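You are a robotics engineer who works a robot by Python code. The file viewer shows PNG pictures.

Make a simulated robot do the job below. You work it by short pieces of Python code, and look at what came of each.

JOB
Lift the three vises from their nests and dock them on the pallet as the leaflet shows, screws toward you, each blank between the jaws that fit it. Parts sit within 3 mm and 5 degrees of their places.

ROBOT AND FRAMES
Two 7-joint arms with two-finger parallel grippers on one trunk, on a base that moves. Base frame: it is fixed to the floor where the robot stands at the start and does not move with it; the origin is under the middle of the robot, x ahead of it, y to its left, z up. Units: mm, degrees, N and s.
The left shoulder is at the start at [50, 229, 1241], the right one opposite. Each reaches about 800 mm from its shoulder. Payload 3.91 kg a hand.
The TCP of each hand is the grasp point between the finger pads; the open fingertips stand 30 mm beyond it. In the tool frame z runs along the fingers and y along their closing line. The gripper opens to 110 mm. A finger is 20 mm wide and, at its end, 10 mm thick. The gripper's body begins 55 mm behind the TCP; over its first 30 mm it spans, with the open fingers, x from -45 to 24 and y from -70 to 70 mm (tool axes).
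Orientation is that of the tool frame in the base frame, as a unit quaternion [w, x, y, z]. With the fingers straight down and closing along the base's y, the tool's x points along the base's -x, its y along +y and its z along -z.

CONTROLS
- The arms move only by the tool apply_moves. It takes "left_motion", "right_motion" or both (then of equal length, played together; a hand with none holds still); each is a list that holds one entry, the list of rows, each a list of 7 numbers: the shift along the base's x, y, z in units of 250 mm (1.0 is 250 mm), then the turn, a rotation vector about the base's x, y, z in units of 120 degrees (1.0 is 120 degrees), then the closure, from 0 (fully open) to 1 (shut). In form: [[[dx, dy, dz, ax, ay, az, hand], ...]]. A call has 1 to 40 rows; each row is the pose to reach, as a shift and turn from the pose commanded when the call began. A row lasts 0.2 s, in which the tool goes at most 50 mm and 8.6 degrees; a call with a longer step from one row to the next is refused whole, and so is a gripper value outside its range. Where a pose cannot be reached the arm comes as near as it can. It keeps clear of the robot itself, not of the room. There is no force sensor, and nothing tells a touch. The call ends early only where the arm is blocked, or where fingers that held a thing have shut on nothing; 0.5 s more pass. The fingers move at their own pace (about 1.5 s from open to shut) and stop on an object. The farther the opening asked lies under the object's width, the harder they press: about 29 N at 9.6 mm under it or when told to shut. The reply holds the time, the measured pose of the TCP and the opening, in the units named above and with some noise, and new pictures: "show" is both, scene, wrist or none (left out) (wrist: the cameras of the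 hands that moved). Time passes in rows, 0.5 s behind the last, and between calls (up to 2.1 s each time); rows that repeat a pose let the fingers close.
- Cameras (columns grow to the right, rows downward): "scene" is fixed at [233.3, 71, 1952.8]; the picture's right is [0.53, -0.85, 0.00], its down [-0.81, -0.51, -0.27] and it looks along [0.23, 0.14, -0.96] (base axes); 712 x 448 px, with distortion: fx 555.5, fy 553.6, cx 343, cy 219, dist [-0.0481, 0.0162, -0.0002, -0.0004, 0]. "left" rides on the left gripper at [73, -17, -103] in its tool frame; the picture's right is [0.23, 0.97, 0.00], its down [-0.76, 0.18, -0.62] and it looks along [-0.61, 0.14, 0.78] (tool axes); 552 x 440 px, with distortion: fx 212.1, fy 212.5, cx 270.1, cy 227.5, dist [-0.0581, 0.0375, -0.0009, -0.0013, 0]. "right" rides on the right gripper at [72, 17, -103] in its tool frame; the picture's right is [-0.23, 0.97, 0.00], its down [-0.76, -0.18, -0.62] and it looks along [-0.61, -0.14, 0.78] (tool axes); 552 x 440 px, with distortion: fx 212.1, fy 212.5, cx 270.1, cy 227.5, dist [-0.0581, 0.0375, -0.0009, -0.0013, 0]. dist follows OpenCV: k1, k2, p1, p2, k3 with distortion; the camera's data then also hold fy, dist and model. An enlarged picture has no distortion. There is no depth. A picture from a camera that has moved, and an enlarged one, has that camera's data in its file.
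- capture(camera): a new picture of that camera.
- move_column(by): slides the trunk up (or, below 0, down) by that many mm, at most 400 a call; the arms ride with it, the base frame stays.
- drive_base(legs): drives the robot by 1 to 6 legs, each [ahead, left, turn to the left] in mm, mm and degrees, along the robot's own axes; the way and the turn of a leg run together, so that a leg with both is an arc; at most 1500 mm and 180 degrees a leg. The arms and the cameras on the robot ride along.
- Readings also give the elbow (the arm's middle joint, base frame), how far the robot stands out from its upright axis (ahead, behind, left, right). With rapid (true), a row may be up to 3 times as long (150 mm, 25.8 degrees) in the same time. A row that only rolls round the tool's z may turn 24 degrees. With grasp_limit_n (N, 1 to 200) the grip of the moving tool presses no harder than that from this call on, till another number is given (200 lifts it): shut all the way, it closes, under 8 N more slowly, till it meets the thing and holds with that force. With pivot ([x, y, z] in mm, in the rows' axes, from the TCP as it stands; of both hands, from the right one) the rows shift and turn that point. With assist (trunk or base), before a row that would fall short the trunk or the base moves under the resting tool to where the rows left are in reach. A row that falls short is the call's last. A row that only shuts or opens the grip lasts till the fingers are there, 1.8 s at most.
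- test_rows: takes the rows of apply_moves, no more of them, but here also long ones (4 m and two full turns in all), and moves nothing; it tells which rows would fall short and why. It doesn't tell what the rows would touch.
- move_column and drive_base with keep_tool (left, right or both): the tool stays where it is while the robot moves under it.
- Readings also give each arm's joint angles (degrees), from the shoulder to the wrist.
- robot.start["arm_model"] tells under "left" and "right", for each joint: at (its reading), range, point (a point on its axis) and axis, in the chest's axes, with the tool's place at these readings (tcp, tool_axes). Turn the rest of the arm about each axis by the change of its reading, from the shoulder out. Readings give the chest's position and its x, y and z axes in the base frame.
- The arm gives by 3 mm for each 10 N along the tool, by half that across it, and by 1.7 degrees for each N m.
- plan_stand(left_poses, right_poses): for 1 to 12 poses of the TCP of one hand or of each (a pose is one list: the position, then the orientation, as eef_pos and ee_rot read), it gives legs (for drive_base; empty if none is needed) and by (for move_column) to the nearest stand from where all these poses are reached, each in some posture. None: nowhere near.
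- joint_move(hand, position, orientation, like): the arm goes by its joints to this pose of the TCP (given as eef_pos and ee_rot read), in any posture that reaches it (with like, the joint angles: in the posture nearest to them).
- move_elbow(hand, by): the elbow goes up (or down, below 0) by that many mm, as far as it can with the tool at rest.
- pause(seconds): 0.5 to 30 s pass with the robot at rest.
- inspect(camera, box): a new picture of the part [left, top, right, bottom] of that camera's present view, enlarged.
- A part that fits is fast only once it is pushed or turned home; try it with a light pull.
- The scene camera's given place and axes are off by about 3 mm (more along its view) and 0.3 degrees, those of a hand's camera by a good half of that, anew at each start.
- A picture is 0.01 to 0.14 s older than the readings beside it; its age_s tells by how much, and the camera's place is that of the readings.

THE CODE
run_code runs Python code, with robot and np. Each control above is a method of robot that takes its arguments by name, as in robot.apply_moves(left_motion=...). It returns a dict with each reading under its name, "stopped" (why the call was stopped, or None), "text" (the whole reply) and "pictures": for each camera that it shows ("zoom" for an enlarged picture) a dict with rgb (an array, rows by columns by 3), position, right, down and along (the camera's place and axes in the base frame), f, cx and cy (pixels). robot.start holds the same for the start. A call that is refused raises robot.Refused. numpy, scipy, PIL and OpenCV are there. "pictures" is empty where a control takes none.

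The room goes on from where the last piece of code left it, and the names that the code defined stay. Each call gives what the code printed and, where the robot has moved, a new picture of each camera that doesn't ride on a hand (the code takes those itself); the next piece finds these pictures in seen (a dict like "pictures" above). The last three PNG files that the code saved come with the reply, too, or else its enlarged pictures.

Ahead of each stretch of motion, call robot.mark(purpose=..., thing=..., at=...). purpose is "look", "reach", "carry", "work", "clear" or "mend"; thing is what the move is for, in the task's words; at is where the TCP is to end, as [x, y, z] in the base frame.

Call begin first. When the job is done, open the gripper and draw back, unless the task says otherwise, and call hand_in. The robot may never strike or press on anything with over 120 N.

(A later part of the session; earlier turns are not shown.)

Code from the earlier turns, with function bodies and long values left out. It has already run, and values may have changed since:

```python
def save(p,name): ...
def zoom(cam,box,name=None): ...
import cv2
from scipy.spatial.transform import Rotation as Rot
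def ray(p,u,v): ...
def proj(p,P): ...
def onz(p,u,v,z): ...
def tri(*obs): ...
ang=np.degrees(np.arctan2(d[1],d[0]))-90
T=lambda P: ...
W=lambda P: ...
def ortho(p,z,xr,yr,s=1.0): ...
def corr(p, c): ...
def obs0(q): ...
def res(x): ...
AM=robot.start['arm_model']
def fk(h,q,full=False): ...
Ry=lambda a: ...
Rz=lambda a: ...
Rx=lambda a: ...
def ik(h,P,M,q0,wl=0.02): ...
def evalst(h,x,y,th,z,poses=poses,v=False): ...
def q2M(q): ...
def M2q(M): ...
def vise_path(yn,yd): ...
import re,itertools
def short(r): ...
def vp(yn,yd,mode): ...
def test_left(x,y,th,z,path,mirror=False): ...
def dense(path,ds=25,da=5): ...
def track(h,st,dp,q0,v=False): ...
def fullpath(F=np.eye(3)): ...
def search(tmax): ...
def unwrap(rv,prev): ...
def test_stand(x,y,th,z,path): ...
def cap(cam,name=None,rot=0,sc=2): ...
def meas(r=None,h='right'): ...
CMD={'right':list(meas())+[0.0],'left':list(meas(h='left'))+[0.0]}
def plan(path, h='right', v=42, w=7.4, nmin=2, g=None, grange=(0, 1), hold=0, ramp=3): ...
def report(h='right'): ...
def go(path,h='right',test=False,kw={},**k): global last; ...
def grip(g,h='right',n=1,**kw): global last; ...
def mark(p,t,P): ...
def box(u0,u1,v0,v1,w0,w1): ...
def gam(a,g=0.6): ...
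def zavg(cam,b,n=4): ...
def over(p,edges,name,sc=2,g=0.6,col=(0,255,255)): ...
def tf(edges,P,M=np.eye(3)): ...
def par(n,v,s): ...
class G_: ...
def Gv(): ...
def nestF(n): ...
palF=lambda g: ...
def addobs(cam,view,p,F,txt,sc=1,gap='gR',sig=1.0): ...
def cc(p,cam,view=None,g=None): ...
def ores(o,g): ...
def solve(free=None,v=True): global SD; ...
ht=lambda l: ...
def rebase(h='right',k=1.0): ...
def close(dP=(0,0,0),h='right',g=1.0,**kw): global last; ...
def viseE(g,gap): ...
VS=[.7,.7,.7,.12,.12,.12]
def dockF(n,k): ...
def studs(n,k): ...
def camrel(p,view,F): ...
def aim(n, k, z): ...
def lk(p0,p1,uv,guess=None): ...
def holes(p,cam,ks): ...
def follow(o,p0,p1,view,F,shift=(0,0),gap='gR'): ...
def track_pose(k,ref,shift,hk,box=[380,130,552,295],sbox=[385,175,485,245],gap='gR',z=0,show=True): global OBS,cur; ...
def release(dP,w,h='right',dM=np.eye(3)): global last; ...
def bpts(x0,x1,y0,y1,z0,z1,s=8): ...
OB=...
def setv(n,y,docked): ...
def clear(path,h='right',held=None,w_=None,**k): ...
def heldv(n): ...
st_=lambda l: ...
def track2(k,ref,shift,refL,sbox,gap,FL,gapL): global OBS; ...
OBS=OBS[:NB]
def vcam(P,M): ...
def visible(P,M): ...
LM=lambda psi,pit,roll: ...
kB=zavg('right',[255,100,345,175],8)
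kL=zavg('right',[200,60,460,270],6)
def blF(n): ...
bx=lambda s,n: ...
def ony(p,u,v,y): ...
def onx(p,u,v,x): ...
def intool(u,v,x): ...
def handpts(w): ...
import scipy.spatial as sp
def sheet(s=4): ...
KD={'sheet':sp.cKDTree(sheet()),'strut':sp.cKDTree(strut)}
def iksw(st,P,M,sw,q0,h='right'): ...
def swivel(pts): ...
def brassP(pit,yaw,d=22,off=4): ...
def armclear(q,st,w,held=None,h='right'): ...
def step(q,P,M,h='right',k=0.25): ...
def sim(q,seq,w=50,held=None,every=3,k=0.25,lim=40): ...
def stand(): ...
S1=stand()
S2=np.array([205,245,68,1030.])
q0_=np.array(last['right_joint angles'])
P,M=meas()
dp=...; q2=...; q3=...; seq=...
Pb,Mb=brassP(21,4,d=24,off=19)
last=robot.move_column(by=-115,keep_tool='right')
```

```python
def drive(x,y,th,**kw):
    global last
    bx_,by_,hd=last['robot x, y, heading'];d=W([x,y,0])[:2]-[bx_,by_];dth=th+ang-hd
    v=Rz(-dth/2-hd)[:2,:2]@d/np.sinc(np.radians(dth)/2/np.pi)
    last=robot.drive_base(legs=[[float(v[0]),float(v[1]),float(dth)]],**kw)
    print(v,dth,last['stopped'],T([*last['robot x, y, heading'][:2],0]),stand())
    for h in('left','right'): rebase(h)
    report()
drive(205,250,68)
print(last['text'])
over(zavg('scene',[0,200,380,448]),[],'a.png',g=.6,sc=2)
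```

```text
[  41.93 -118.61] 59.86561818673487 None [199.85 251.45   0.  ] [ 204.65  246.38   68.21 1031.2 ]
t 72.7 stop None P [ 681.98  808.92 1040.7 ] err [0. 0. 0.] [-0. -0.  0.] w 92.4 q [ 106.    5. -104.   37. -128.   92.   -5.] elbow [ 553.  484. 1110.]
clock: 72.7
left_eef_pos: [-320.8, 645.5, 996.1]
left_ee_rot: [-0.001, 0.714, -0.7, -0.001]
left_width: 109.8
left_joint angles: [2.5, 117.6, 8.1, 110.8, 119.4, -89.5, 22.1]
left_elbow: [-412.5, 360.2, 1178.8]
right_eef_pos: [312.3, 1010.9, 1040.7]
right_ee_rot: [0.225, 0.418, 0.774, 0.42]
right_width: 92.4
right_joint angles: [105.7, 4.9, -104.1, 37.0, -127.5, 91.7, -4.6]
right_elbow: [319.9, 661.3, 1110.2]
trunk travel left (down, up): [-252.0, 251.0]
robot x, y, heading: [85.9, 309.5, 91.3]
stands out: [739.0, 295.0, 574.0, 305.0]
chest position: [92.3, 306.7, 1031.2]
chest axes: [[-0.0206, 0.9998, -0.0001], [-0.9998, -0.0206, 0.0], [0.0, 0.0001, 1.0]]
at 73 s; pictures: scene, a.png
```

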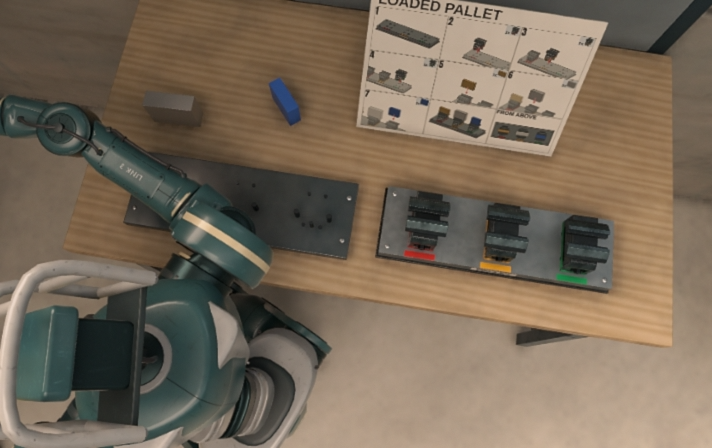

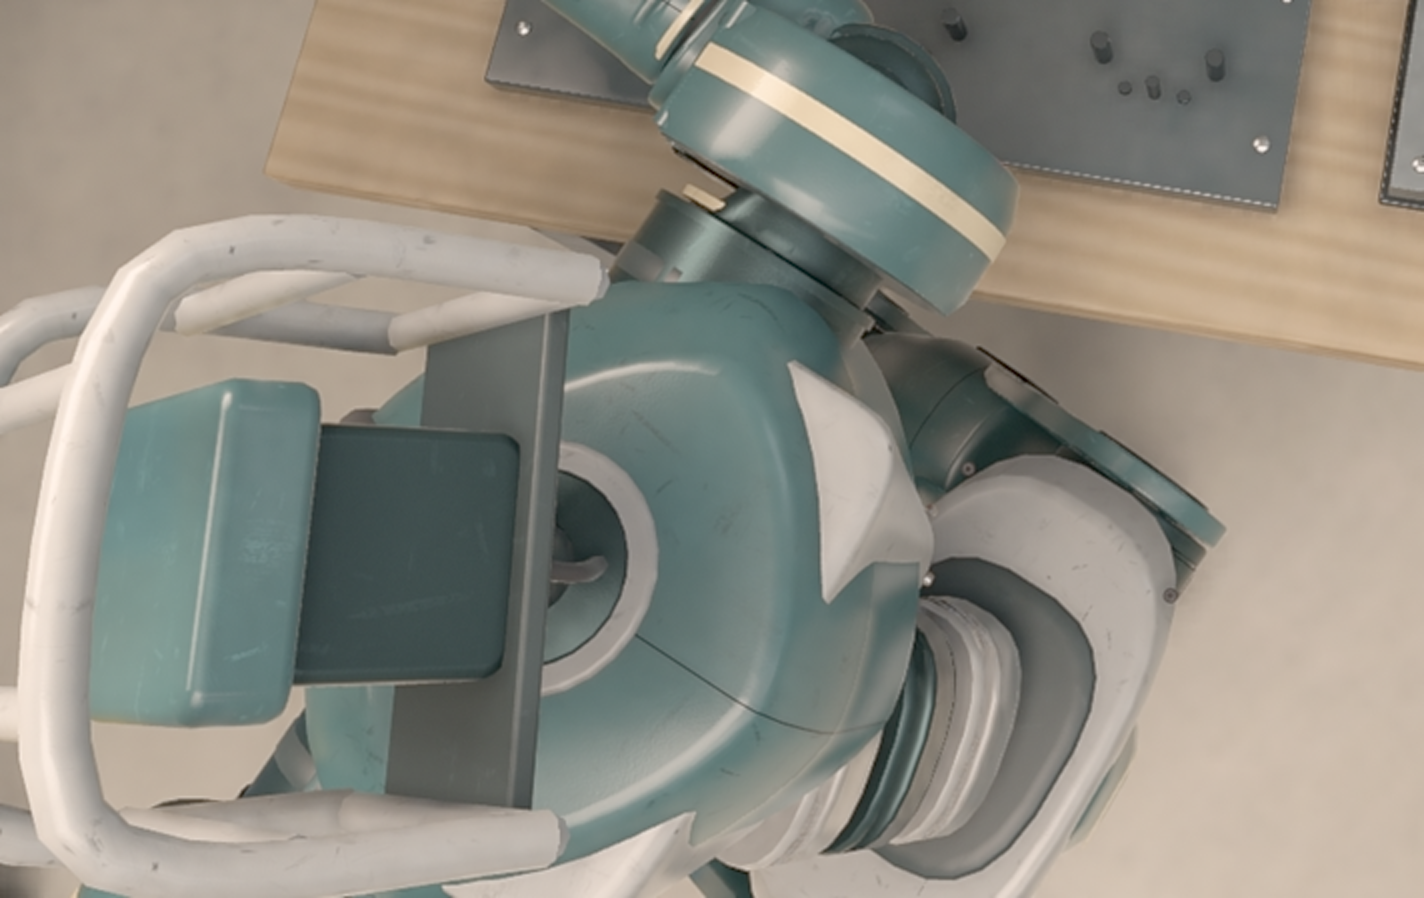

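```python
S2=stand()
def simpath(path,w_=None,held=None,every=3,lim=45,kk=0.25,**k):
    rows,g1=plan(path,**k);seq=[]
    for r in rows: seq.append((stand(),CMD['right'][0]+T(np.array(r[:3])*250),Rot.from_rotvec(T(np.array(r[3:6])*120),degrees=True).as_matrix()@CMD['right'][1]))
    return sim(np.array(last['right_joint angles']),seq,w_ or last['right_width'],held,every,k=kk,lim=lim)
def wp(Wr,psi,pit,roll):
    M=LM(psi,pit,roll);return np.array(Wr)+190*M[:,2],M
Pe=Pb+[-12,150,38];Me=Rz(3)@Mb
path=[wp((760,640,1110),-30,29,-50),wp((900,430,1055),-65,24,-15),(Pe,Me)]
simpath(path,v=34,w=5,ramp=5);go(path,v=34,w=5,ramp=5,test=True)
```

```text
0 [ 686.  806. 1041.] [ 106.    6. -105.   38. -127.   92.   -4.] sw -73 el [ 559.  481. 1112.] {}
3 [ 721.  780. 1039.] [ 107.   11. -107.   42. -127.   94.    4.] sw -71 el [ 583.  468. 1116.] {}
6 [ 776.  733. 1036.] [ 108.   19. -110.   48. -127.   98.   17.] sw -71 el [ 618.  444. 1118.] {}
9 [ 826.  681. 1031.] [ 109.   26. -113.   52. -127.  101.   29.] sw -70 el [ 649.  416. 1118.] {}
12 [ 869.  624. 1025.] [ 111.   34. -115.   56. -128.  104.   40.] sw -70 el [ 676.  385. 1117.] {}
15 [ 902.  562. 1018.] [ 112.   42. -118.   61. -128.  108.   52.] sw -71 el [ 700.  348. 1115.] {}
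18 [ 926.  499. 1011.] [ 115.   49. -120.   65. -129.  112.   64.] sw -72 el [ 718.  311. 1111.] {}
21 [ 946.  438. 1003.] [ 116.   56. -123.   67. -130.  115.   75.] sw -73 el [ 730.  276. 1104.] {}
24 [962. 372. 993.] [ 118.   64. -125.   69. -133.  118.   86.] sw -75 el [ 739.  237. 1093.] {'panel': 33}
27 [972. 292. 981.] [ 120.   74. -125.   72. -139.  121.   94.] sw -80 el [ 743.  187. 1073.] {'panel': 17}
30 [977. 195. 963.] [ 122.   87. -122.   75. -150.  123.   98.] sw -88 el [ 735.  124. 1039.] {'panel': 11}
33 [979.  97. 943.] [ 115.   98. -113.   74. -158.  120.  100.] sw -93 el [ 716.   74. 1013.] {'panel': 10}
36 [980.  38. 930.] [ 102.  102. -104.   70. -156.  116.  105.] sw -89 el [ 704.   52. 1017.] {'sheet': 35, 'panel': 10}
37 [980.  32. 928.] [  98.  103. -102.   70. -154.  115.  106.] sw -87 el [ 703.   50. 1021.] {'sheet': 34, 'panel': 10}
38 right hand would fall short: row 28, 29, 30, 31, 32, 33, 34, 35, 36, 37, 38 (row 28: joint 3, 6 at its end (1 is at the shoulder); short by 20.0 mm and 3.0 degrees; another posture of the arm reaches the last pose; with assist the robot looks for a place from which the rows are in reach)
at 73 s; pictures: scene
```

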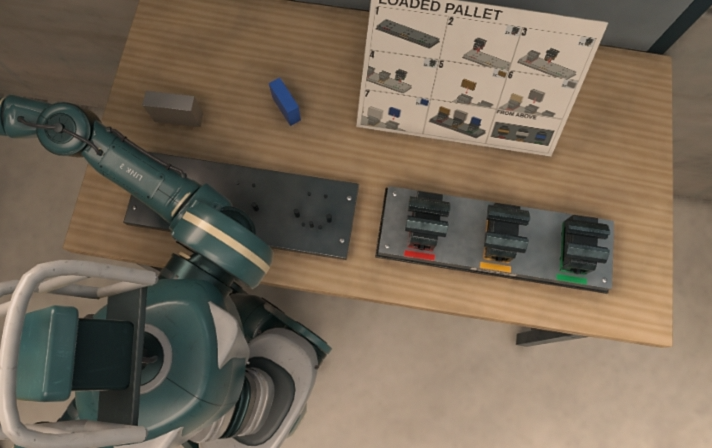

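```python
path=[wp((770,620,1090),-20,32,-55),wp((890,410,1045),-45,30,-20),wp((925,205,1015),-70,26,0)]
simpath(path,w_=46,v=36,w=5,ramp=5);go(path,v=36,w=5,ramp=5,test=True)
```

```text
0 [ 687.  805. 1040.] [ 106.    6. -105.   39. -127.   92.   -3.] sw -73 el [ 561.  480. 1112.] {}
3 [ 733.  772. 1032.] [ 107.   14. -107.   46. -127.   94.    6.] sw -72 el [ 598.  460. 1115.] {}
6 [ 804.  713. 1018.] [ 108.   25. -110.   54. -128.   96.   18.] sw -72 el [ 646.  422. 1113.] {}
9 [ 865.  650. 1005.] [ 109.   35. -113.   60. -129.   98.   30.] sw -73 el [ 682.  381. 1108.] {}
12 [912. 582. 992.] [ 110.   45. -114.   64. -130.   99.   42.] sw -74 el [ 710.  336. 1102.] {}
15 [947. 512. 980.] [ 111.   55. -115.   70. -132.  101.   53.] sw -77 el [ 730.  288. 1093.] {}
18 [977. 441. 969.] [ 112.   64. -116.   73. -136.  102.   64.] sw -80 el [ 741.  242. 1080.] {'panel': 41}
21 [999. 366. 958.] [ 113.   73. -116.   75. -141.  104.   73.] sw -83 el [ 744.  195. 1064.] {'panel': 14}
24 [1006.  282.  949.] [ 113.   84. -114.   79. -146.  106.   81.] sw -88 el [ 739.  142. 1044.] {'panel': 3}
27 [1004.  193.  941.] [ 111.   94. -109.   82. -152.  109.   88.] sw -92 el [ 724.   91. 1024.] {'panel': 3}
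30 [995. 104. 935.] [ 103.  103. -101.   82. -155.  109.   94.] sw -93 el [ 702.   49. 1016.] {'panel': 13}
33 [985.  51. 932.] [  93.  108.  -94.   81. -152.  108.  101.] sw -89 el [ 688.   26. 1026.] {'sheet': 42, 'panel': 24}
34 [983.  45. 932.] [  89.  108.  -92.   81. -151.  107.  103.] sw -87 el [ 686.   23. 1031.] {'sheet': 43, 'panel': 26}
35 every row is in reach
at 73 s; pictures: scene
```

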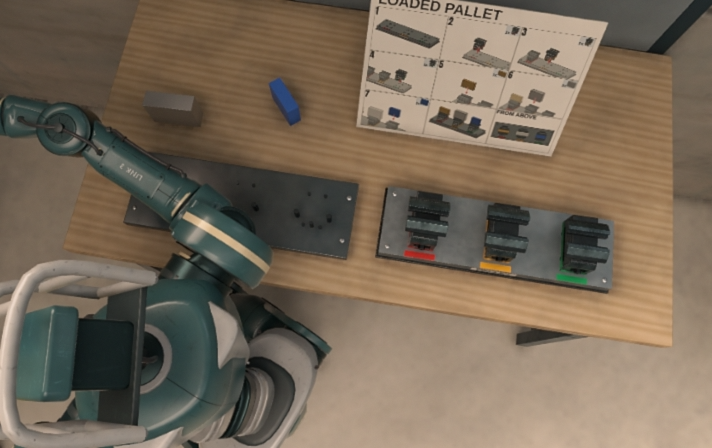

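```python
path=[wp((745,620,1120),-18,33,-55),wp((842,410,1090),-42,32,-20),wp((912,205,1050),-68,28,0)]
qe=simpath(path,w_=46,v=36,w=5,ramp=5,lim=70);go(path,v=36,w=5,ramp=5,test=True)
```

```text
0 [ 687.  805. 1040.] [ 106.    6. -105.   39. -127.   92.   -3.] sw -73 el [ 561.  480. 1113.] {'pins': 64}
3 [ 730.  772. 1037.] [ 108.   14. -107.   47. -127.   95.    5.] sw -72 el [ 597.  459. 1117.] {'pins': 64}
6 [ 796.  713. 1031.] [ 109.   25. -110.   55. -127.   97.   18.] sw -72 el [ 645.  420. 1120.] {'pins': 64}
9 [ 851.  649. 1024.] [ 111.   35. -112.   62. -128.  100.   30.] sw -73 el [ 681.  377. 1119.] {'pins': 64}
12 [ 892.  582. 1018.] [ 114.   46. -114.   69. -129.  102.   42.] sw -75 el [ 709.  329. 1116.] {'pins': 64}
15 [ 918.  512. 1011.] [ 116.   56. -115.   76. -130.  106.   54.] sw -79 el [ 729.  277. 1108.] {'pins': 64}
18 [ 939.  441. 1004.] [ 119.   66. -117.   82. -134.  109.   64.] sw -83 el [ 740.  225. 1093.] {'pins': 64}
21 [954. 366. 996.] [ 122.   77. -116.   88. -140.  113.   72.] sw -88 el [ 742.  173. 1071.] {'pins': 64, 'panel': 60}
24 [964. 281. 987.] [ 122.   88. -113.   91. -148.  116.   78.] sw -96 el [ 733.  119. 1040.] {'pins': 64, 'blue': 54, 'panel': 46}
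27 [970. 194. 977.] [ 117.   98. -105.   92. -155.  117.   81.] sw -101 el [ 715.   73. 1014.] {'sheet': 63, 'pins': 64, 'blue': 55, 'panel': 37}
30 [974. 107. 968.] [ 107.  106.  -96.   89. -157.  115.   88.] sw -100 el [ 694.   36. 1010.] {'sheet': 57, 'pins': 64, 'panel': 33}
33 [975.  55. 961.] [  94.  110.  -89.   86. -154.  111.   95.] sw -95 el [ 681.   17. 1025.] {'sheet': 49, 'pins': 64, 'panel': 34}
34 [975.  49. 961.] [  90.  110.  -87.   85. -152.  110.   97.] sw -93 el [ 680.   15. 1032.] {'sheet': 45, 'pins': 64, 'panel': 34}
35 right hand would fall short: row 26, 27, 28, 29, 30, 31, 32, 33, 34, 35 (row 26: joint 3, 6 at its end (1 is at the shoulder); short by 27.0 mm and 4.0 degrees; another posture of the arm reaches the last pose; with assist the robot looks for a place from which the rows are in reach)
at 73 s; pictures: scene
```

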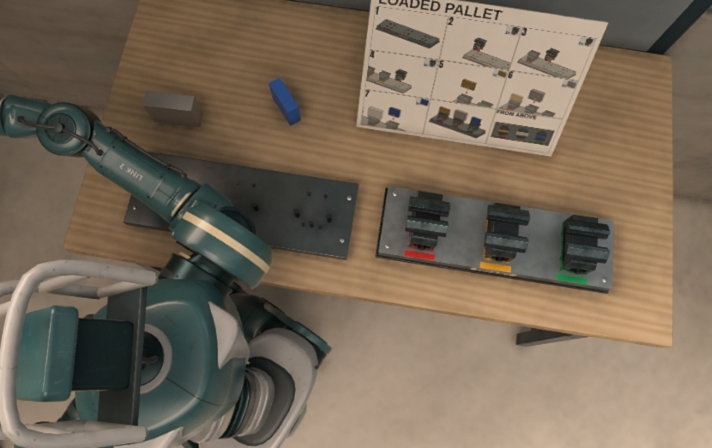

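```python
def score(path,w_=46,held=None,**k):
    rows,_=plan(path,**k);q=np.array(last['right_joint angles']);st=stand();R=Rz(st[2]);rg=np.array(AM['right']['range']);mm=99;cm={}
    for i,r in enumerate(rows):
        P=CMD['right'][0]+T(np.array(r[:3])*250);M=Rot.from_rotvec(T(np.array(r[3:6])*120),degrees=True).as_matrix()@CMD['right'][1]
        q=step(q,R.T@(P-[st[0],st[1],st[3]]),R.T@M);mm=min(mm,np.min(np.r_[q-rg[:,0],rg[:,1]-q]))
        if i%3==0 and i>8 or i==len(rows)-1:
            for n,v in armclear(q,st,w_,held)[0].items(): cm[n]=min(v,cm.get(n,999))
    return mm,min(cm.values()),min(cm,key=cm.get),q
out=[]
for a1,a2 in itertools.product([((810,400,1060),-15,35),((820,380,1050),-22,35),((840,380,1080),-20,48),((790,400,1050),-10,30)],[((880,200,1040),-52,33),((895,190,1030),-58,30),((905,195,1035),-61,32),((900,200,1060),-55,42)]):
    path=[wp((725,620,1100),-5,33,-60),wp(*a1,-25),wp(*a2,0)];s=score(path,v=36,w=5,ramp=5)
    print(a1,a2,round(s[0]),round(s[1]),s[2],s[3].round(),path[-1][0].round())
```

```text
((810, 400, 1060), -15, 35) ((880, 200, 1040), -52, 33) 16 28 panel [  83.  116.  -85.   94. -144.   97.   96.] [978.  74. 937.]
((810, 400, 1060), -15, 35) ((895, 190, 1030), -58, 30) 15 24 panel [  78.  115.  -85.   90. -144.   97.  100.] [982.  50. 935.]
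((810, 400, 1060), -15, 35) ((905, 195, 1035), -61, 32) 15 24 panel [  78.  113.  -83.   87. -142.   99.  101.] [983.  54. 934.]
((810, 400, 1060), -15, 35) ((900, 200, 1060), -55, 42) 15 26 panel [  86.  113.  -83.   88. -137.   99.   93.] [981.  84. 933.]
((820, 380, 1050), -22, 35) ((880, 200, 1040), -52, 33) 15 28 panel [  84.  116.  -86.   94. -144.   97.   96.] [978.  74. 937.]
((820, 380, 1050), -22, 35) ((895, 190, 1030), -58, 30) 15 24 panel [  79.  115.  -85.   90. -144.   97.  100.] [982.  50. 935.]
((820, 380, 1050), -22, 35) ((905, 195, 1035), -61, 32) 14 24 panel [  79.  113.  -84.   87. -142.  100.  100.] [983.  54. 934.]
((820, 380, 1050), -22, 35) ((900, 200, 1060), -55, 42) 14 26 panel [  87.  113.  -83.   88. -137.   99.   93.] [981.  84. 933.]
((840, 380, 1080), -20, 48) ((880, 200, 1040), -52, 33) 16 28 panel [  81.  116.  -84.   94. -143.   96.   97.] [978.  74. 937.]
((840, 380, 1080), -20, 48) ((895, 190, 1030), -58, 30) 16 24 panel [  77.  115.  -84.   90. -143.   97.  101.] [982.  50. 935.]
((840, 380, 1080), -20, 48) ((905, 195, 1035), -61, 32) 15 24 panel [  76.  113.  -82.   87. -141.   99.  101.] [983.  54. 934.]
((840, 380, 1080), -20, 48) ((900, 200, 1060), -55, 42) 15 27 panel [  85.  113.  -82.   88. -136.   99.   94.] [981.  84. 933.]
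((790, 400, 1050), -10, 30) ((880, 200, 1040), -52, 33) 11 28 panel [  81.  116.  -84.   94. -143.   96.   97.] [978.  74. 937.]
((790, 400, 1050), -10, 30) ((895, 190, 1030), -58, 30) 11 24 panel [  77.  115.  -84.   90. -143.   97.  101.] [982.  50. 935.]
((790, 400, 1050), -10, 30) ((905, 195, 1035), -61, 32) 11 24 panel [  76.  113.  -82.   87. -141.   99.  101.] [983.  54. 934.]
((790, 400, 1050), -10, 30) ((900, 200, 1060), -55, 42) 13 26 panel [  84.  113.  -82.   88. -136.   99.   94.] [981.  84. 933.]
at 73 s; pictures: none, as the robot has not moved
```

```python
path=[wp((725,620,1100),-5,35,-60),wp((835,380,1075),-22,46,-25),wp((900,195,1035),-62,32,0)]
print(score(path,v=36,w=5,ramp=5));simpath(path,w_=46,v=36,w=5,ramp=5,lim=60,every=4)
mark('reach','brass blank',Pb)
go(path,v=36,w=5,ramp=5,g=1-46/110,grange=(0,.6))
print('swivel',swivel(fk('right',last['right_joint angles'],True)[2]))
m1=cap('right');over(m1,[],'a.png',g=.7)
```

```text
(np.float64(13.649332010270669), np.float64(31.666056626473846), 'panel', array([  76.11,  113.67,  -82.4 ,   88.65, -140.53,  100.2 ,  102.54]))
0 [ 688.  805. 1040.] [ 106.    7. -105.   40. -127.   92.   -3.] sw -73 el [ 563.  479. 1113.] {}
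4 [ 765.  744. 1023.] [ 108.   23. -108.   56. -127.   94.   12.] sw -73 el [ 636.  430. 1117.] {}
8 [ 858.  645. 1000.] [ 110.   42. -111.   70. -129.   94.   29.] sw -76 el [ 701.  351. 1108.] {}
12 [907. 540. 976.] [ 112.   59. -111.   83. -131.   97.   45.] sw -81 el [ 735.  265. 1089.] {}
16 [940. 429. 951.] [ 113.   77. -109.   92. -133.   98.   57.] sw -89 el [ 744.  176. 1060.] {'table': 59}
20 [959. 313. 938.] [ 112.   94. -103.   97. -135.  100.   63.] sw -98 el [ 724.   91. 1026.] {'table': 51, 'blue': 53}
24 [968. 209. 936.] [ 106.  106.  -94.   98. -139.  101.   71.] sw -101 el [ 695.   37. 1012.] {'table': 52, 'panel': 45}
28 [974. 130. 935.] [  96.  111.  -89.   96. -142.  101.   84.] sw -96 el [ 676.   11. 1023.] {'table': 55, 'panel': 35}
32 [976.  70. 934.] [  84.  113.  -85.   91. -143.  101.   97.] sw -88 el [ 669.    3. 1043.] {'sheet': 57, 'table': 58, 'foot': 59, 'panel': 32}
35 [976.  53. 934.] [  76.  114.  -82.   89. -141.  100.  103.] sw -82 el [ 669.    4. 1059.] {'sheet': 49, 'table': 60, 'foot': 58, 'panel': 32}
t 80.2 stop None P [974.8   53.93 933.2 ] err [-0.84  1.19 -1.12] [0.01 0.03 0.04] w 47.3 q [  75.  114.  -82.   89. -140.  100.  103.] elbow [ 668.    4. 1063.]
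swivel -81.70808444805682
at 80 s; pictures: scene, a.png
```

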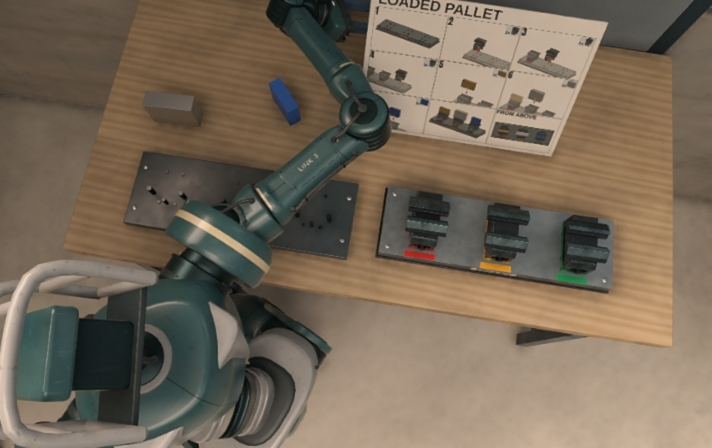

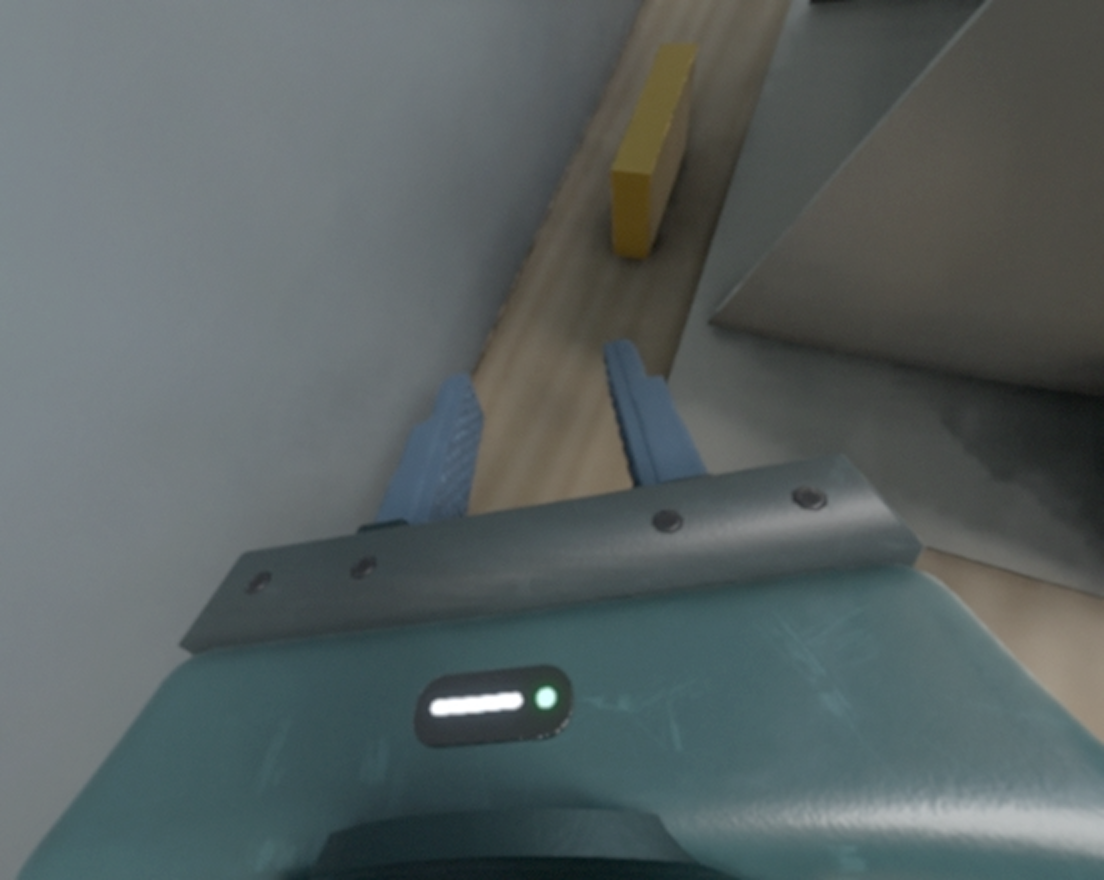

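```python
mB=zavg('right',[250,10,410,145],8);over(mB,[],'a.png',g=.55)
mS=zavg('right',[320,0,552,215],6);over(mS,[],'b.png',g=.55)
```

```text
at 80 s; pictures: a.png, b.png
```

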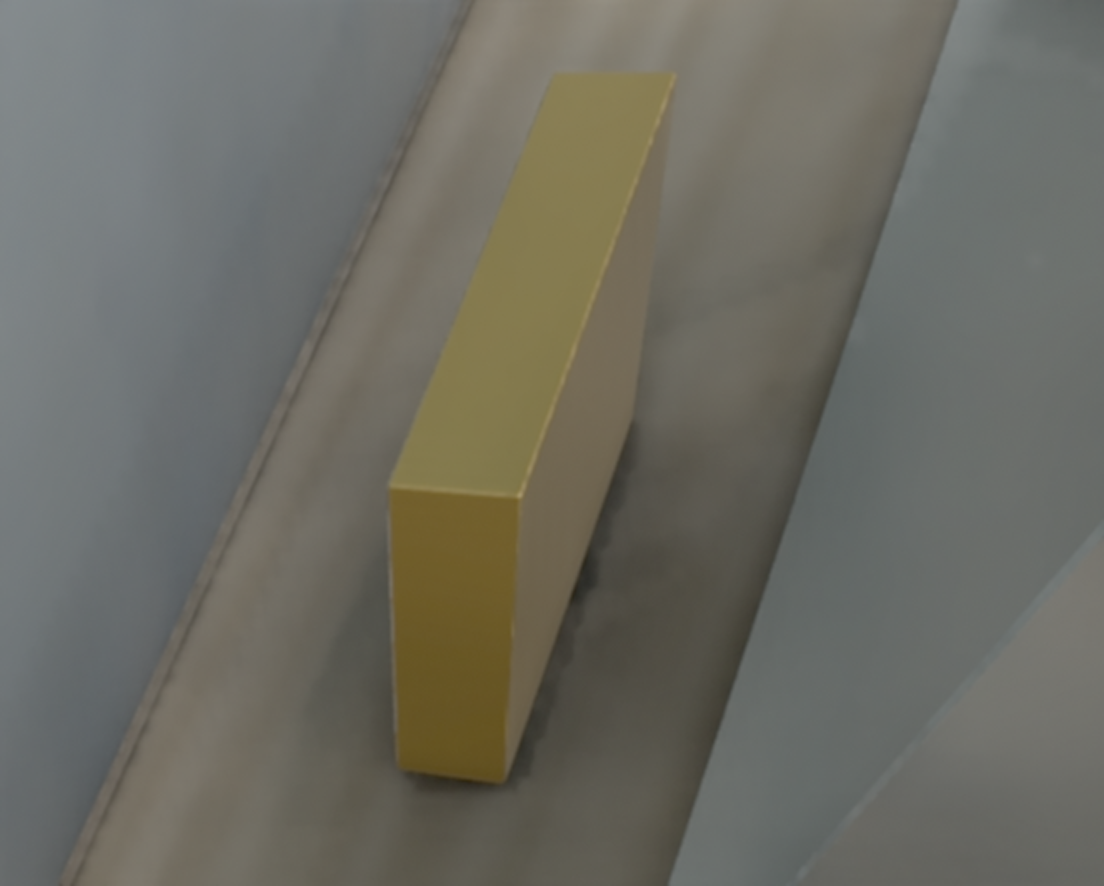

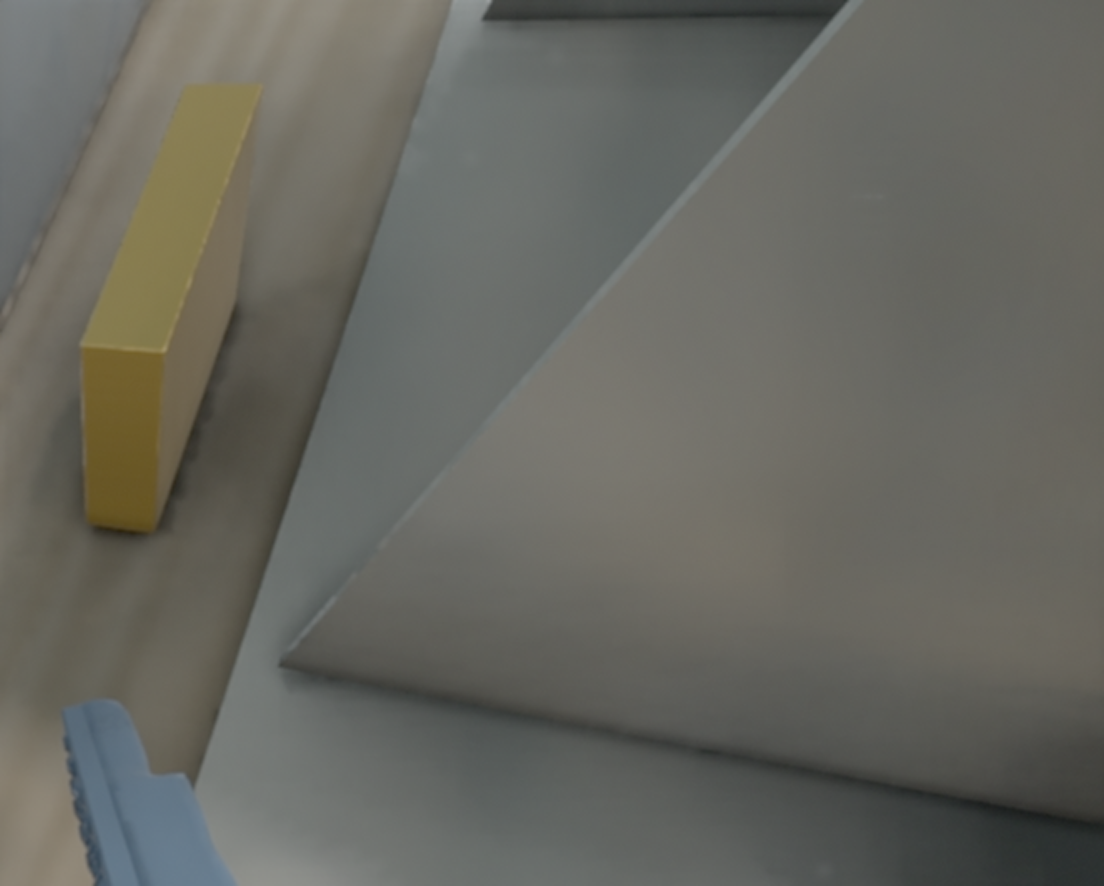

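```python
par('vr9',np.zeros(6),VS)
addobs('cr','vr9',mB,blF('B'),bx('398,769:t,l,0;504,783:-t,l,0;388,487:t,l,h;522,497:-t,l,h;554,73:t,-l,h;677,72:-t,-l,h;634,420:-t,-l,0','B'),sc=2);NB=len(OBS)
solve(['vr9','vr8','bB','tB','lB','hB','zt','bU','hU','bS','hS']);g=Gv()
c=cc(mS,'cr','vr9');cb=cc(mB,'cr','vr9')
print('prop foot',T(onz(c,279/2,665/2,g.zt+2)),'edge',ony(c,848/2,0,-58),ony(c,560/2,332/2,-58))
print('tri prop',T(tri((c,279/2,665/2),(cc(kL,'cr','vr8'),289/2,404/2))[0]))
for uv in [(75,885),(472,0),(58,885),(461,0)]: print('back edge',T(onz(cb,uv[0]/2,uv[1]/2,g.zt)))
ck=cc(kB,'cr','vr8')
for uv in [(308,0),(332,0)]: print('back edge k',T(onz(ck,uv[0]/2,uv[1]/2,g.zt)))
print(T(cb['position']),T(ck['position']))
P,M=meas()
for sw in (-60,-30,-10,0):
    q_,e=iksw(S2,P,M,sw,[0,120,-70,88,-90,70,100]);c_,E_,W_=armclear(q_,S2,47);print(sw,q_.round(),round(e,1),E_.round(),{k:round(v) for k,v in c_.items() if v<60})
```

```text
tB=9.73 lB=44.59 hB=54.41 zt=849.27 hU=64.92 hS=77.67
vr9 [ 0.26 -0.03  0.28 -0.04 -0.02  0.  ] +- [0.58 0.6  0.65 0.11 0.1  0.11]
vr8 [ 0.33  0.01 -0.31  0.07  0.08  0.09] +- [0.53 0.48 0.43 0.08 0.08 0.09]
bB [ 991.45 -134.29    0.9 ] +- [0.76 1.15 0.16]
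bU [774.72 187.93 -49.55] +- [0.31 0.18 0.14]
bS [718.79 416.61   1.83] +- [0.35 0.3  0.15]
rms [1.7, 1.6, 1.0, 1.5, 1.6, 0.3, 0.4, 0.3, 0.7, 1.1, 0.9, 0.9, 0.6, 0.7, 0.5, 0.7, 0.6, 0.3, 0.4, 0.5, 0.5, 0.1, 1.7, 0.6, 0.6, 0.7, 0.5, 0.6, 0.4, 0.7, 0.6, 0.6, 0.6, 0.4, 0.5]
  outlier 0 (j0,-jw,gR+o) [-4.85  2.27]
  outlier 22 (0,-bw,-L2) [2.92 5.13]
  outlier 22 (bt,-bw,-L2) [2.16 2.88]
prop foot [937.7  -53.54 851.27] edge [900.43 -58.   977.61] [911.86 -58.   938.84]
tri prop [937.1  -53.12 852.66]
back edge [1051.08  -52.6   849.27]
back edge [1051.79 -302.89  849.27]
back edge [1054.34  -51.91  849.27]
back edge [1054.39 -302.93  849.27]
back edge k [1050.8   -64.27  849.27]
back edge k [1054.34  -71.2   849.27]
[ 936.25   92.53 1052.34] [ 832.73  290.04 1112.29]
-60 [  41.  118.  -67.   89. -124.   89.  113.] 0.0 [ 669.   29. 1132.] {'sheet': 49, 'table': 59, 'foot': 57, 'panel': 32}
-30 [   7.  127.  -60.   89. -104.   69.  122.] 0.0 [ 671.  102. 1205.] {'sheet': 49, 'table': 59, 'foot': 57, 'panel': 32}
-10 [-11. 134. -61.  89. -91.  55. 124.] 0.0 [ 672.  167. 1229.] {'sheet': 49, 'table': 59, 'foot': 57, 'panel': 32}
0 [-20. 138. -62.  89. -84.  48. 124.] 0.0 [ 673.  202. 1232.] {'sheet': 49, 'table': 59, 'foot': 57, 'panel': 32}
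at 80 s; pictures: none, as the robot has not moved
```

```python
OB['panel']=(1054,1100,-650,580,840,1400)
strut=np.array([(937.7-(z-851)*.295,y,z) for z in np.arange(851,1062,1.5) for y in (-53,-55.5,-58)]+[(x,-53,z) for z in np.arange(851,1062,3) for x in np.arange(937.7-(z-851)*.295,760+(z-851)*.56,-3)]);KD['strut']=sp.cKDTree(strut)
Pb,Mb=brassP(21,3.5,d=24,off=21);Pb[0]+=0.3;print(Pb)
P,M=meas()
for Pe,Me in [(Pb+[-7,100,18],Rz(5)@Mb),(Pb+[-4,75,12],Rz(3)@Mb)]:
    q_=simpath([(Pe,Me)],v=20,w=4,every=4,lim=50)
    for sw in (-10,0):
        q4,e=iksw(S2,Pe,Me,sw,[0,120,-70,70,-90,70,110]);print('sw',sw)
        sim(q4,[(S2,a,b) for a,b,_ in dense([(Pe,Me),(Pb+[-1,50,5],Mb),(Pb,Mb)],12,6)],47,every=4)
```

```text
[ 991.95 -116.54  890.43]
0 [976.  49. 933.] [  72.  113.  -81.   88. -139.  100.  104.] sw -80 el [ 670.    6. 1066.] {'sheet': 48, 'panel': 33}
4 [982.   7. 917.] [  61.  109.  -81.   76. -137.  100.  112.] sw -69 el [ 686.   29. 1074.] {'sheet': 38, 'strut': 40, 'table': 45, 'foot': 44, 'panel': 29}
7 [985. -17. 908.] [  54.  106.  -81.   68. -134.   99.  116.] sw -63 el [ 697.   46. 1073.] {'sheet': 30, 'strut': 27, 'table': 36, 'foot': 37, 'panel': 20}
sw -10
0 [985. -17. 908.] [-19. 119. -57.  68. -91.  72. 127.] sw -11 el [ 716.  153. 1154.] {'strut': 28, 'table': 36, 'foot': 37, 'panel': 20}
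4 [990. -57. 898.] [-17. 113. -60.  59. -90.  73. 123.] sw -11 el [ 722.  135. 1127.] {'strut': 22, 'table': 26, 'foot': 28, 'panel': 12}
8 [992. -97. 892.] [-13. 109. -67.  53. -89.  69. 119.] sw -9 el [ 724.  122. 1111.] {'sheet': 31, 'strut': 13, 'table': 20, 'foot': 23, 'panel': 10}
10 [ 992. -117.  890.] [-12. 108. -71.  50. -87.  67. 118.] sw -7 el [ 724.  116. 1104.] {'sheet': 18, 'strut': 6, 'table': 18, 'foot': 22, 'panel': 9}
sw 0
0 [985. -17. 908.] [-28. 121. -57.  68. -83.  67. 126.] sw -1 el [ 719.  178. 1156.] {'strut': 28, 'table': 36, 'foot': 37, 'panel': 20}
4 [990. -57. 898.] [-24. 114. -59.  59. -84.  69. 123.] sw -4 el [ 725.  151. 1129.] {'strut': 22, 'table': 26, 'foot': 28, 'panel': 12}
8 [992. -97. 892.] [-20. 110. -65.  53. -84.  67. 119.] sw -4 el [ 726.  132. 1112.] {'sheet': 36, 'strut': 13, 'table': 20, 'foot': 23, 'panel': 10}
10 [ 992. -117.  890.] [-17. 108. -69.  50. -83.  65. 117.] sw -3 el [ 726.  124. 1104.] {'sheet': 22, 'strut': 6, 'table': 18, 'foot': 22, 'panel': 9}
0 [976.  48. 933.] [  72.  114.  -81.   88. -139.   99.  104.] sw -80 el [ 670.    6. 1066.] {'sheet': 48, 'panel': 33}
4 [983.  -1. 916.] [  61.  111.  -82.   76. -136.   98.  111.] sw -69 el [ 682.   24. 1076.] {'sheet': 33, 'strut': 36, 'table': 44, 'foot': 43, 'panel': 28}
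8 [988. -42. 902.] [  52.  106.  -83.   63. -131.   96.  115.] sw -59 el [ 699.   48. 1072.] {'sheet': 19, 'strut': 24, 'table': 30, 'foot': 32, 'panel': 16}
sw -10
0 [988. -42. 902.] [-17. 115. -59.  63. -90.  72. 125.] sw -10 el [ 720.  143. 1140.] {'strut': 24, 'table': 30, 'foot': 32, 'panel': 16}
4 [991. -77. 894.] [-15. 110. -63.  55. -90.  71. 121.] sw -10 el [ 724.  128. 1117.] {'strut': 23, 'table': 22, 'foot': 25, 'panel': 10}
8 [ 992. -117.  890.] [-12. 108. -71.  50. -87.  67. 118.] sw -7 el [ 724.  116. 1104.] {'sheet': 18, 'strut': 6, 'table': 18, 'foot': 22, 'panel': 9}
sw 0
0 [988. -42. 902.] [-27. 118. -59.  63. -82.  67. 124.] sw -1 el [ 723.  166. 1142.] {'strut': 24, 'table': 30, 'foot': 32, 'panel': 16}
4 [991. -77. 894.] [-23. 112. -62.  55. -83.  68. 121.] sw -3 el [ 727.  143. 1119.] {'strut': 23, 'table': 22, 'foot': 25, 'panel': 10}
8 [ 992. -117.  890.] [-18. 108. -69.  50. -83.  64. 117.] sw -2 el [ 726.  126. 1104.] {'sheet': 23, 'strut': 6, 'table': 18, 'foot': 22, 'panel': 9}
at 80 s; pictures: none, as the robot has not moved
```

```python
rebase(k=0.5)
Pe,Me=Pb+[-7,100,18],Rz(5)@Mb
go([(Pe,Me)],v=20,w=4)
last=robot.move_elbow(hand='right',by=float(1156-last['right_elbow'][2]));report()
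print('swivel',swivel(fk('right',last['right_joint angles'],True)[2]),stand())
m2=cap('right');g=Gv()
def blE(g,n): return box(-getattr(g,'t'+n),getattr(g,'t'+n),-getattr(g,'l'+n),getattr(g,'l'+n),0,getattr(g,'h'+n))
over(cc(m2,'cr'),tf(blE(g,'B'),*blF('B')(g)),'a.png',g=.7)
```

```text
t 82.2 stop None P [986.66 -16.26 907.8 ] err [ 1.71  0.27 -0.63] [-0.1   0.05 -0.12] w 47.3 q [  65.  106.  -88.   68. -139.  101.  113.] elbow [ 697.   41. 1060.]
t 84.8 stop None P [986.45 -15.74 908.1 ] err [ 1.5   0.8  -0.33] [-0.21  0.04 -0.  ] w 47.3 q [-14. 117. -57.  68. -96.  76. 126.] elbow [ 717.  141. 1152.]
swivel -16.135048285602622 [ 205.34  246.2    68.23 1032.  ]
at 85 s; pictures: scene, a.png
```

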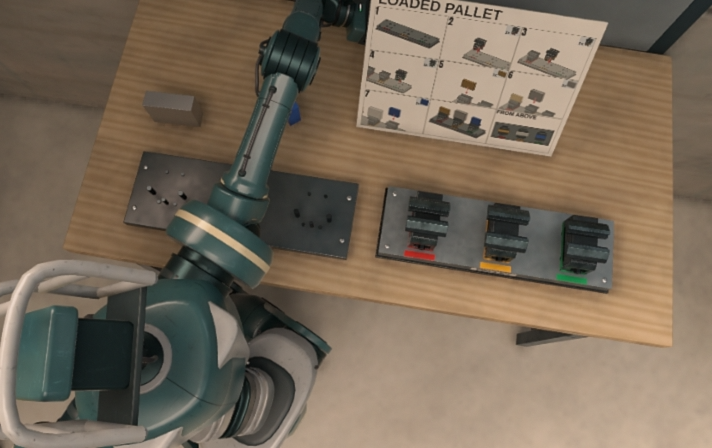

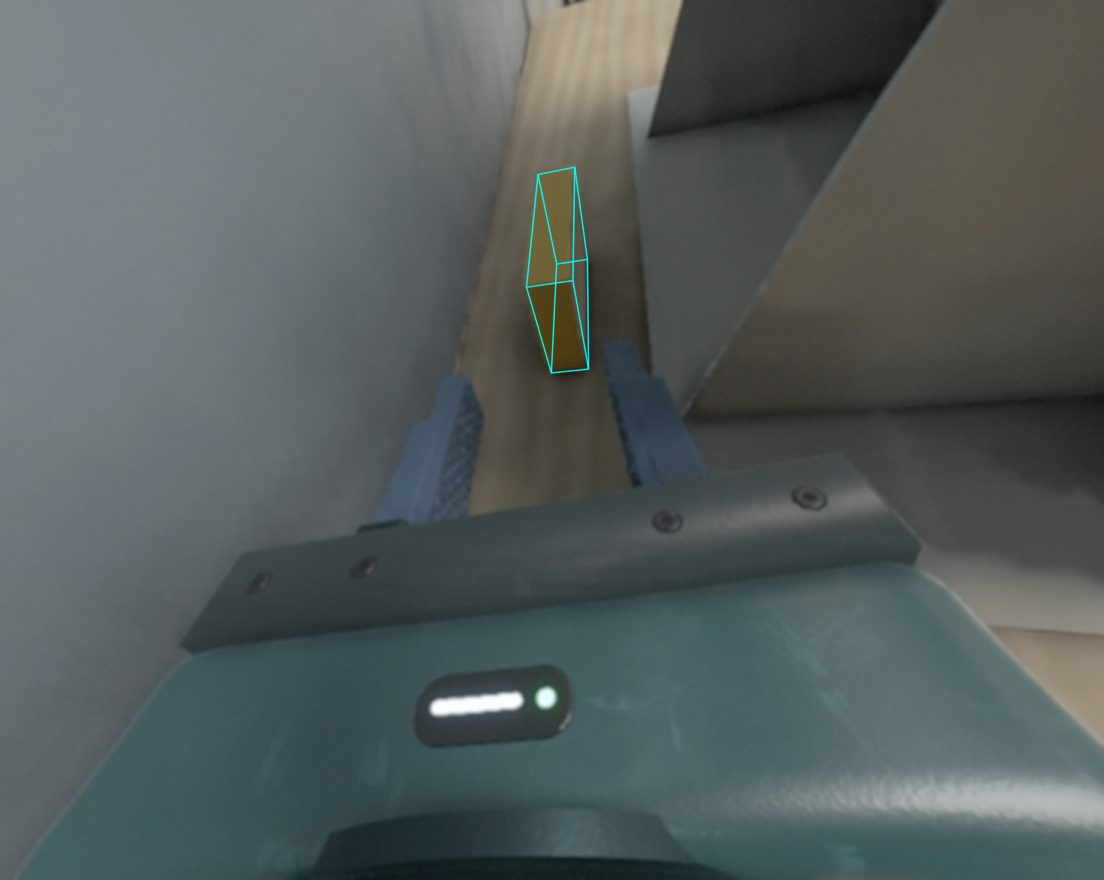

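```python
st=stand();P_,M_=fk('right',last['right_joint angles']);print('fk err',Rz(st[2])@P_+st[[0,1,3]]-meas()[0])
rebase(k=0.7)
for kk in (0,0.25):
    simpath([(Pb+[-1,50,5],Mb),(Pb,Mb)],v=14,w=3,every=4,kk=kk,lim=30)
Pb2,Mb2=brassP(19,3.5,d=22.5,off=24);Pb2[0]+=.3;print(Pb2)
for kk in (0,0.25):
    simpath([(Pb2+[-1,50,5],Mb2),(Pb2,Mb2)],v=14,w=3,every=4,kk=kk,lim=30)
```

```text
fk err [-0.26 -0.63  0.28]
0 [987. -20. 907.] [-14. 116. -57.  67. -95.  76. 126.] sw -16 el [ 717.  138. 1147.] {'strut': 28, 'panel': 18}
4 [991. -65. 896.] [-13. 110. -61.  57. -92.  74. 122.] sw -14 el [ 723.  125. 1119.] {'strut': 23, 'table': 23, 'foot': 26, 'panel': 10}
8 [ 992. -112.  891.] [-10. 108. -70.  51. -89.  68. 118.] sw -9 el [ 724.  115. 1106.] {'sheet': 20, 'strut': 6, 'table': 18, 'foot': 22, 'panel': 9}
9 [ 992. -117.  890.] [-10. 107. -71.  50. -88.  67. 118.] sw -8 el [ 724.  114. 1104.] {'sheet': 17, 'strut': 6, 'table': 18, 'foot': 22, 'panel': 9}
0 [987. -20. 907.] [-13. 116. -57.  67. -95.  76. 126.] sw -16 el [ 716.  137. 1147.] {'strut': 28, 'panel': 18}
4 [991. -65. 896.] [-12. 110. -61.  57. -93.  74. 122.] sw -15 el [ 723.  123. 1119.] {'strut': 23, 'table': 23, 'foot': 26, 'panel': 10}
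8 [ 992. -112.  891.] [ -9. 107. -71.  51. -90.  68. 118.] sw -10 el [ 723.  112. 1105.] {'sheet': 18, 'strut': 6, 'table': 18, 'foot': 22, 'panel': 9}
9 [ 992. -117.  890.] [ -8. 107. -72.  50. -90.  68. 118.] sw -9 el [ 723.  111. 1104.] {'sheet': 15, 'strut': 6, 'table': 18, 'foot': 22, 'panel': 9}
[ 992.01 -114.59  890.95]
0 [987. -20. 907.] [-14. 116. -57.  67. -95.  76. 126.] sw -16 el [ 717.  138. 1147.] {'strut': 28, 'panel': 18}
4 [991. -64. 896.] [-15. 110. -60.  56. -94.  75. 123.] sw -14 el [ 725.  128. 1116.] {'strut': 23, 'table': 21, 'foot': 27, 'panel': 10}
8 [ 992. -110.  891.] [-12. 107. -69.  51. -91.  69. 120.] sw -8 el [ 725.  117. 1103.] {'sheet': 23, 'strut': 6, 'table': 16, 'foot': 23, 'panel': 9}
9 [ 992. -115.  891.] [-12. 107. -69.  51. -90.  68. 119.] sw -8 el [ 725.  116. 1102.] {'sheet': 21, 'strut': 5, 'table': 16, 'foot': 23, 'panel': 9}
0 [987. -20. 907.] [-14. 116. -57.  67. -96.  76. 126.] sw -16 el [ 717.  138. 1146.] {'strut': 28, 'panel': 18}
4 [991. -64. 896.] [-14. 110. -60.  56. -95.  76. 123.] sw -15 el [ 724.  125. 1115.] {'strut': 23, 'table': 21, 'foot': 27, 'panel': 10}
8 [ 992. -110.  891.] [-10. 107. -69.  51. -92.  69. 120.] sw -10 el [ 724.  115. 1103.] {'sheet': 22, 'strut': 6, 'table': 16, 'foot': 23, 'panel': 9}
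9 [ 992. -115.  891.] [-10. 107. -70.  51. -92.  69. 119.] sw -9 el [ 724.  113. 1101.] {'sheet': 19, 'strut': 5, 'table': 16, 'foot': 23, 'panel': 9}
at 85 s; pictures: none, as the robot has not moved
```

```python
go([(Pb+[-1,50,5],Mb),(Pb,Mb)],v=12,w=3)
print({k:round(v) for k,v in armclear(np.array(last['right_joint angles']),stand(),47)[0].items() if v<30})
m3=cap('right');over(cc(m3,'cr'),tf(blE(g,'B'),*blF('B')(g)),'a.png',g=.7)
```

```text
t 87.8 stop None P [ 991.26 -117.15  890.5 ] err [-0.69 -0.62  0.07] [ 0.06 -0.07 -0.13] w 47.3 q [-10. 108. -71.  50. -88.  67. 118.] elbow [ 723.  112. 1105.]
{'sheet': 17, 'strut': 6, 'table': 19, 'foot': 22, 'panel': 9}
at 88 s; pictures: scene, a.png
```

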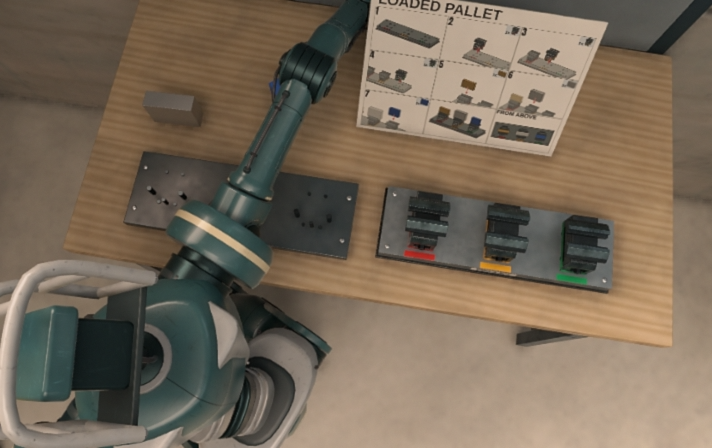

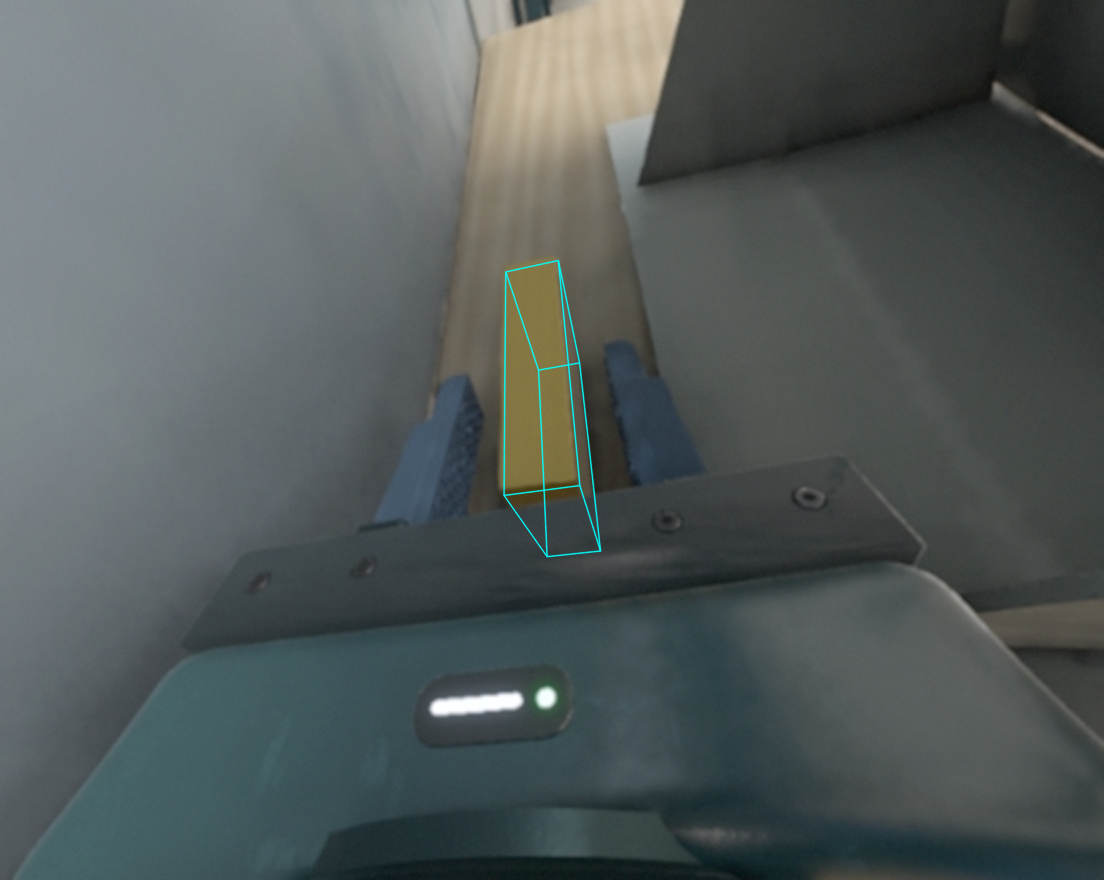

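```python
close()
b1=zavg('right',[190,110,360,290]);over(b1,[],'a.png',g=.55)
g=Gv();Pt,Mt=meas()
Md_b=LM(-90,21,0);Pd_b=np.array([g.px,g.py+g.pp+17.5,g.zp+g.js+41.2]);print(Pd_b)
for st in [(205,246,68,1200),(205,246,68,1280)]:
  for sw in range(-150,181,30):
    best=min((iksw(st,Pd_b,Md_b,sw,s_) for s_ in ([0,120,-70,120,-90,70,110],[60,100,-70,120,-120,70,110],[-40,80,0,120,0,70,60],[0,60,60,120,30,70,0])),key=lambda s:s[1]+(50 if s[0][5]<0 else 0))
    c_,E_,W_=armclear(best[0],st,20);print(st[3],sw,best[0].round(),round(best[1]),E_.round(),{k:round(v) for k,v in c_.items() if v<30 and k[0]!='R'})
```

```text
t 88.8 stop None P [ 991.91 -116.89  892.4 ] err [-0.03 -0.35  1.97] [ 0.01  0.01 -0.19] w 19.7 q [-10. 108. -71.  50. -88.  67. 118.] elbow [ 723.  112. 1105.]
[ 553.03 -117.75  989.98]
1200 -150 [-17. -23. 102. 142. 144.  85.  54.] 2 [306. 160. 922.] {}
1200 -120 [-50. -23.  77. 142. 154. 100.  81.] 0 [ 257.   39. 1009.] {}
1200 -90 [-66. -18.  65. 142. 163. 106.  96.] 7 [ 262.  -15. 1070.] {}
1200 -60 [  59.  147. -139.  141. -149.   99.  172.] 22 [ 519.  -69. 1318.] {}
1200 -30 [  58.  147. -139.  141. -149.   98.  172.] 13 [ 519.  -67. 1322.] {}
1200 0 [  57.  147. -139.  141. -149.   97.  172.] 18 [ 520.  -65. 1325.] {}
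1200 30 [  56.  147. -139.  141. -149.   96.  172.] 31 [ 521.  -63. 1328.] {}
1200 60 [ 55.  28. 137. 142. 164.  36. -37.] 30 [ 661.  343. 1035.] {}
1200 90 [ 52.  26. 139. 142. 164.  37. -33.] 15 [ 649.  344. 1020.] {}
1200 120 [ 49.  23. 140. 142. 164.  39. -30.] 1 [ 634.  344. 1004.] {}
1200 150 [ 30.   3. 134. 142. 147.  51.   6.] 0 [520. 328. 926.] {'table': 17, 'nest': -8, 'pins': -29}
1200 180 [  8. -14. 120. 142. 141.  68.  33.] 0 [395. 258. 896.] {'table': -4, 'nest': 5}
1280 -150 [  5. -23. 115. 130. 134.  60.  53.] 12 [345. 259. 988.] {}
1280 -120 [  1. -23. 112. 130. 135.  63.  55.] 27 [339. 244. 987.] {}
1280 -90 [-66. -14.  51. 131. 157. 102. 110.] 3 [ 277.  -24. 1145.] {}
1280 -60 [-66. -14.  50. 131. 157. 102. 111.] 19 [ 277.  -24. 1144.] {}
1280 -30 [  74.  147. -147.  132. -153.  101.  169.] 27 [ 508.  -91. 1333.] {}
1280 0 [  73.  147. -147.  132. -153.  100.  169.] 32 [ 508.  -90. 1337.] {}
1280 30 [  70.  144. -147.  132. -151.   98.  172.] 42 [ 523.  -84. 1346.] {}
1280 60 [ 48.  17. 147. 130. 164.  24. -20.] 34 [ 605.  360. 1069.] {}
1280 90 [ 46.  15. 147. 131. 164.  25. -18.] 20 [ 595.  360. 1062.] {}
1280 120 [ 44.  12. 147. 131. 163.  27. -14.] 5 [ 579.  360. 1050.] {}
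1280 150 [ 33.  -3. 139. 131. 144.  35.  18.] 0 [ 493.  350. 1011.] {}
1280 180 [ 12. -20. 122. 131. 134.  54.  47.] 0 [371. 288. 987.] {}
at 89 s; pictures: scene, a.png
```

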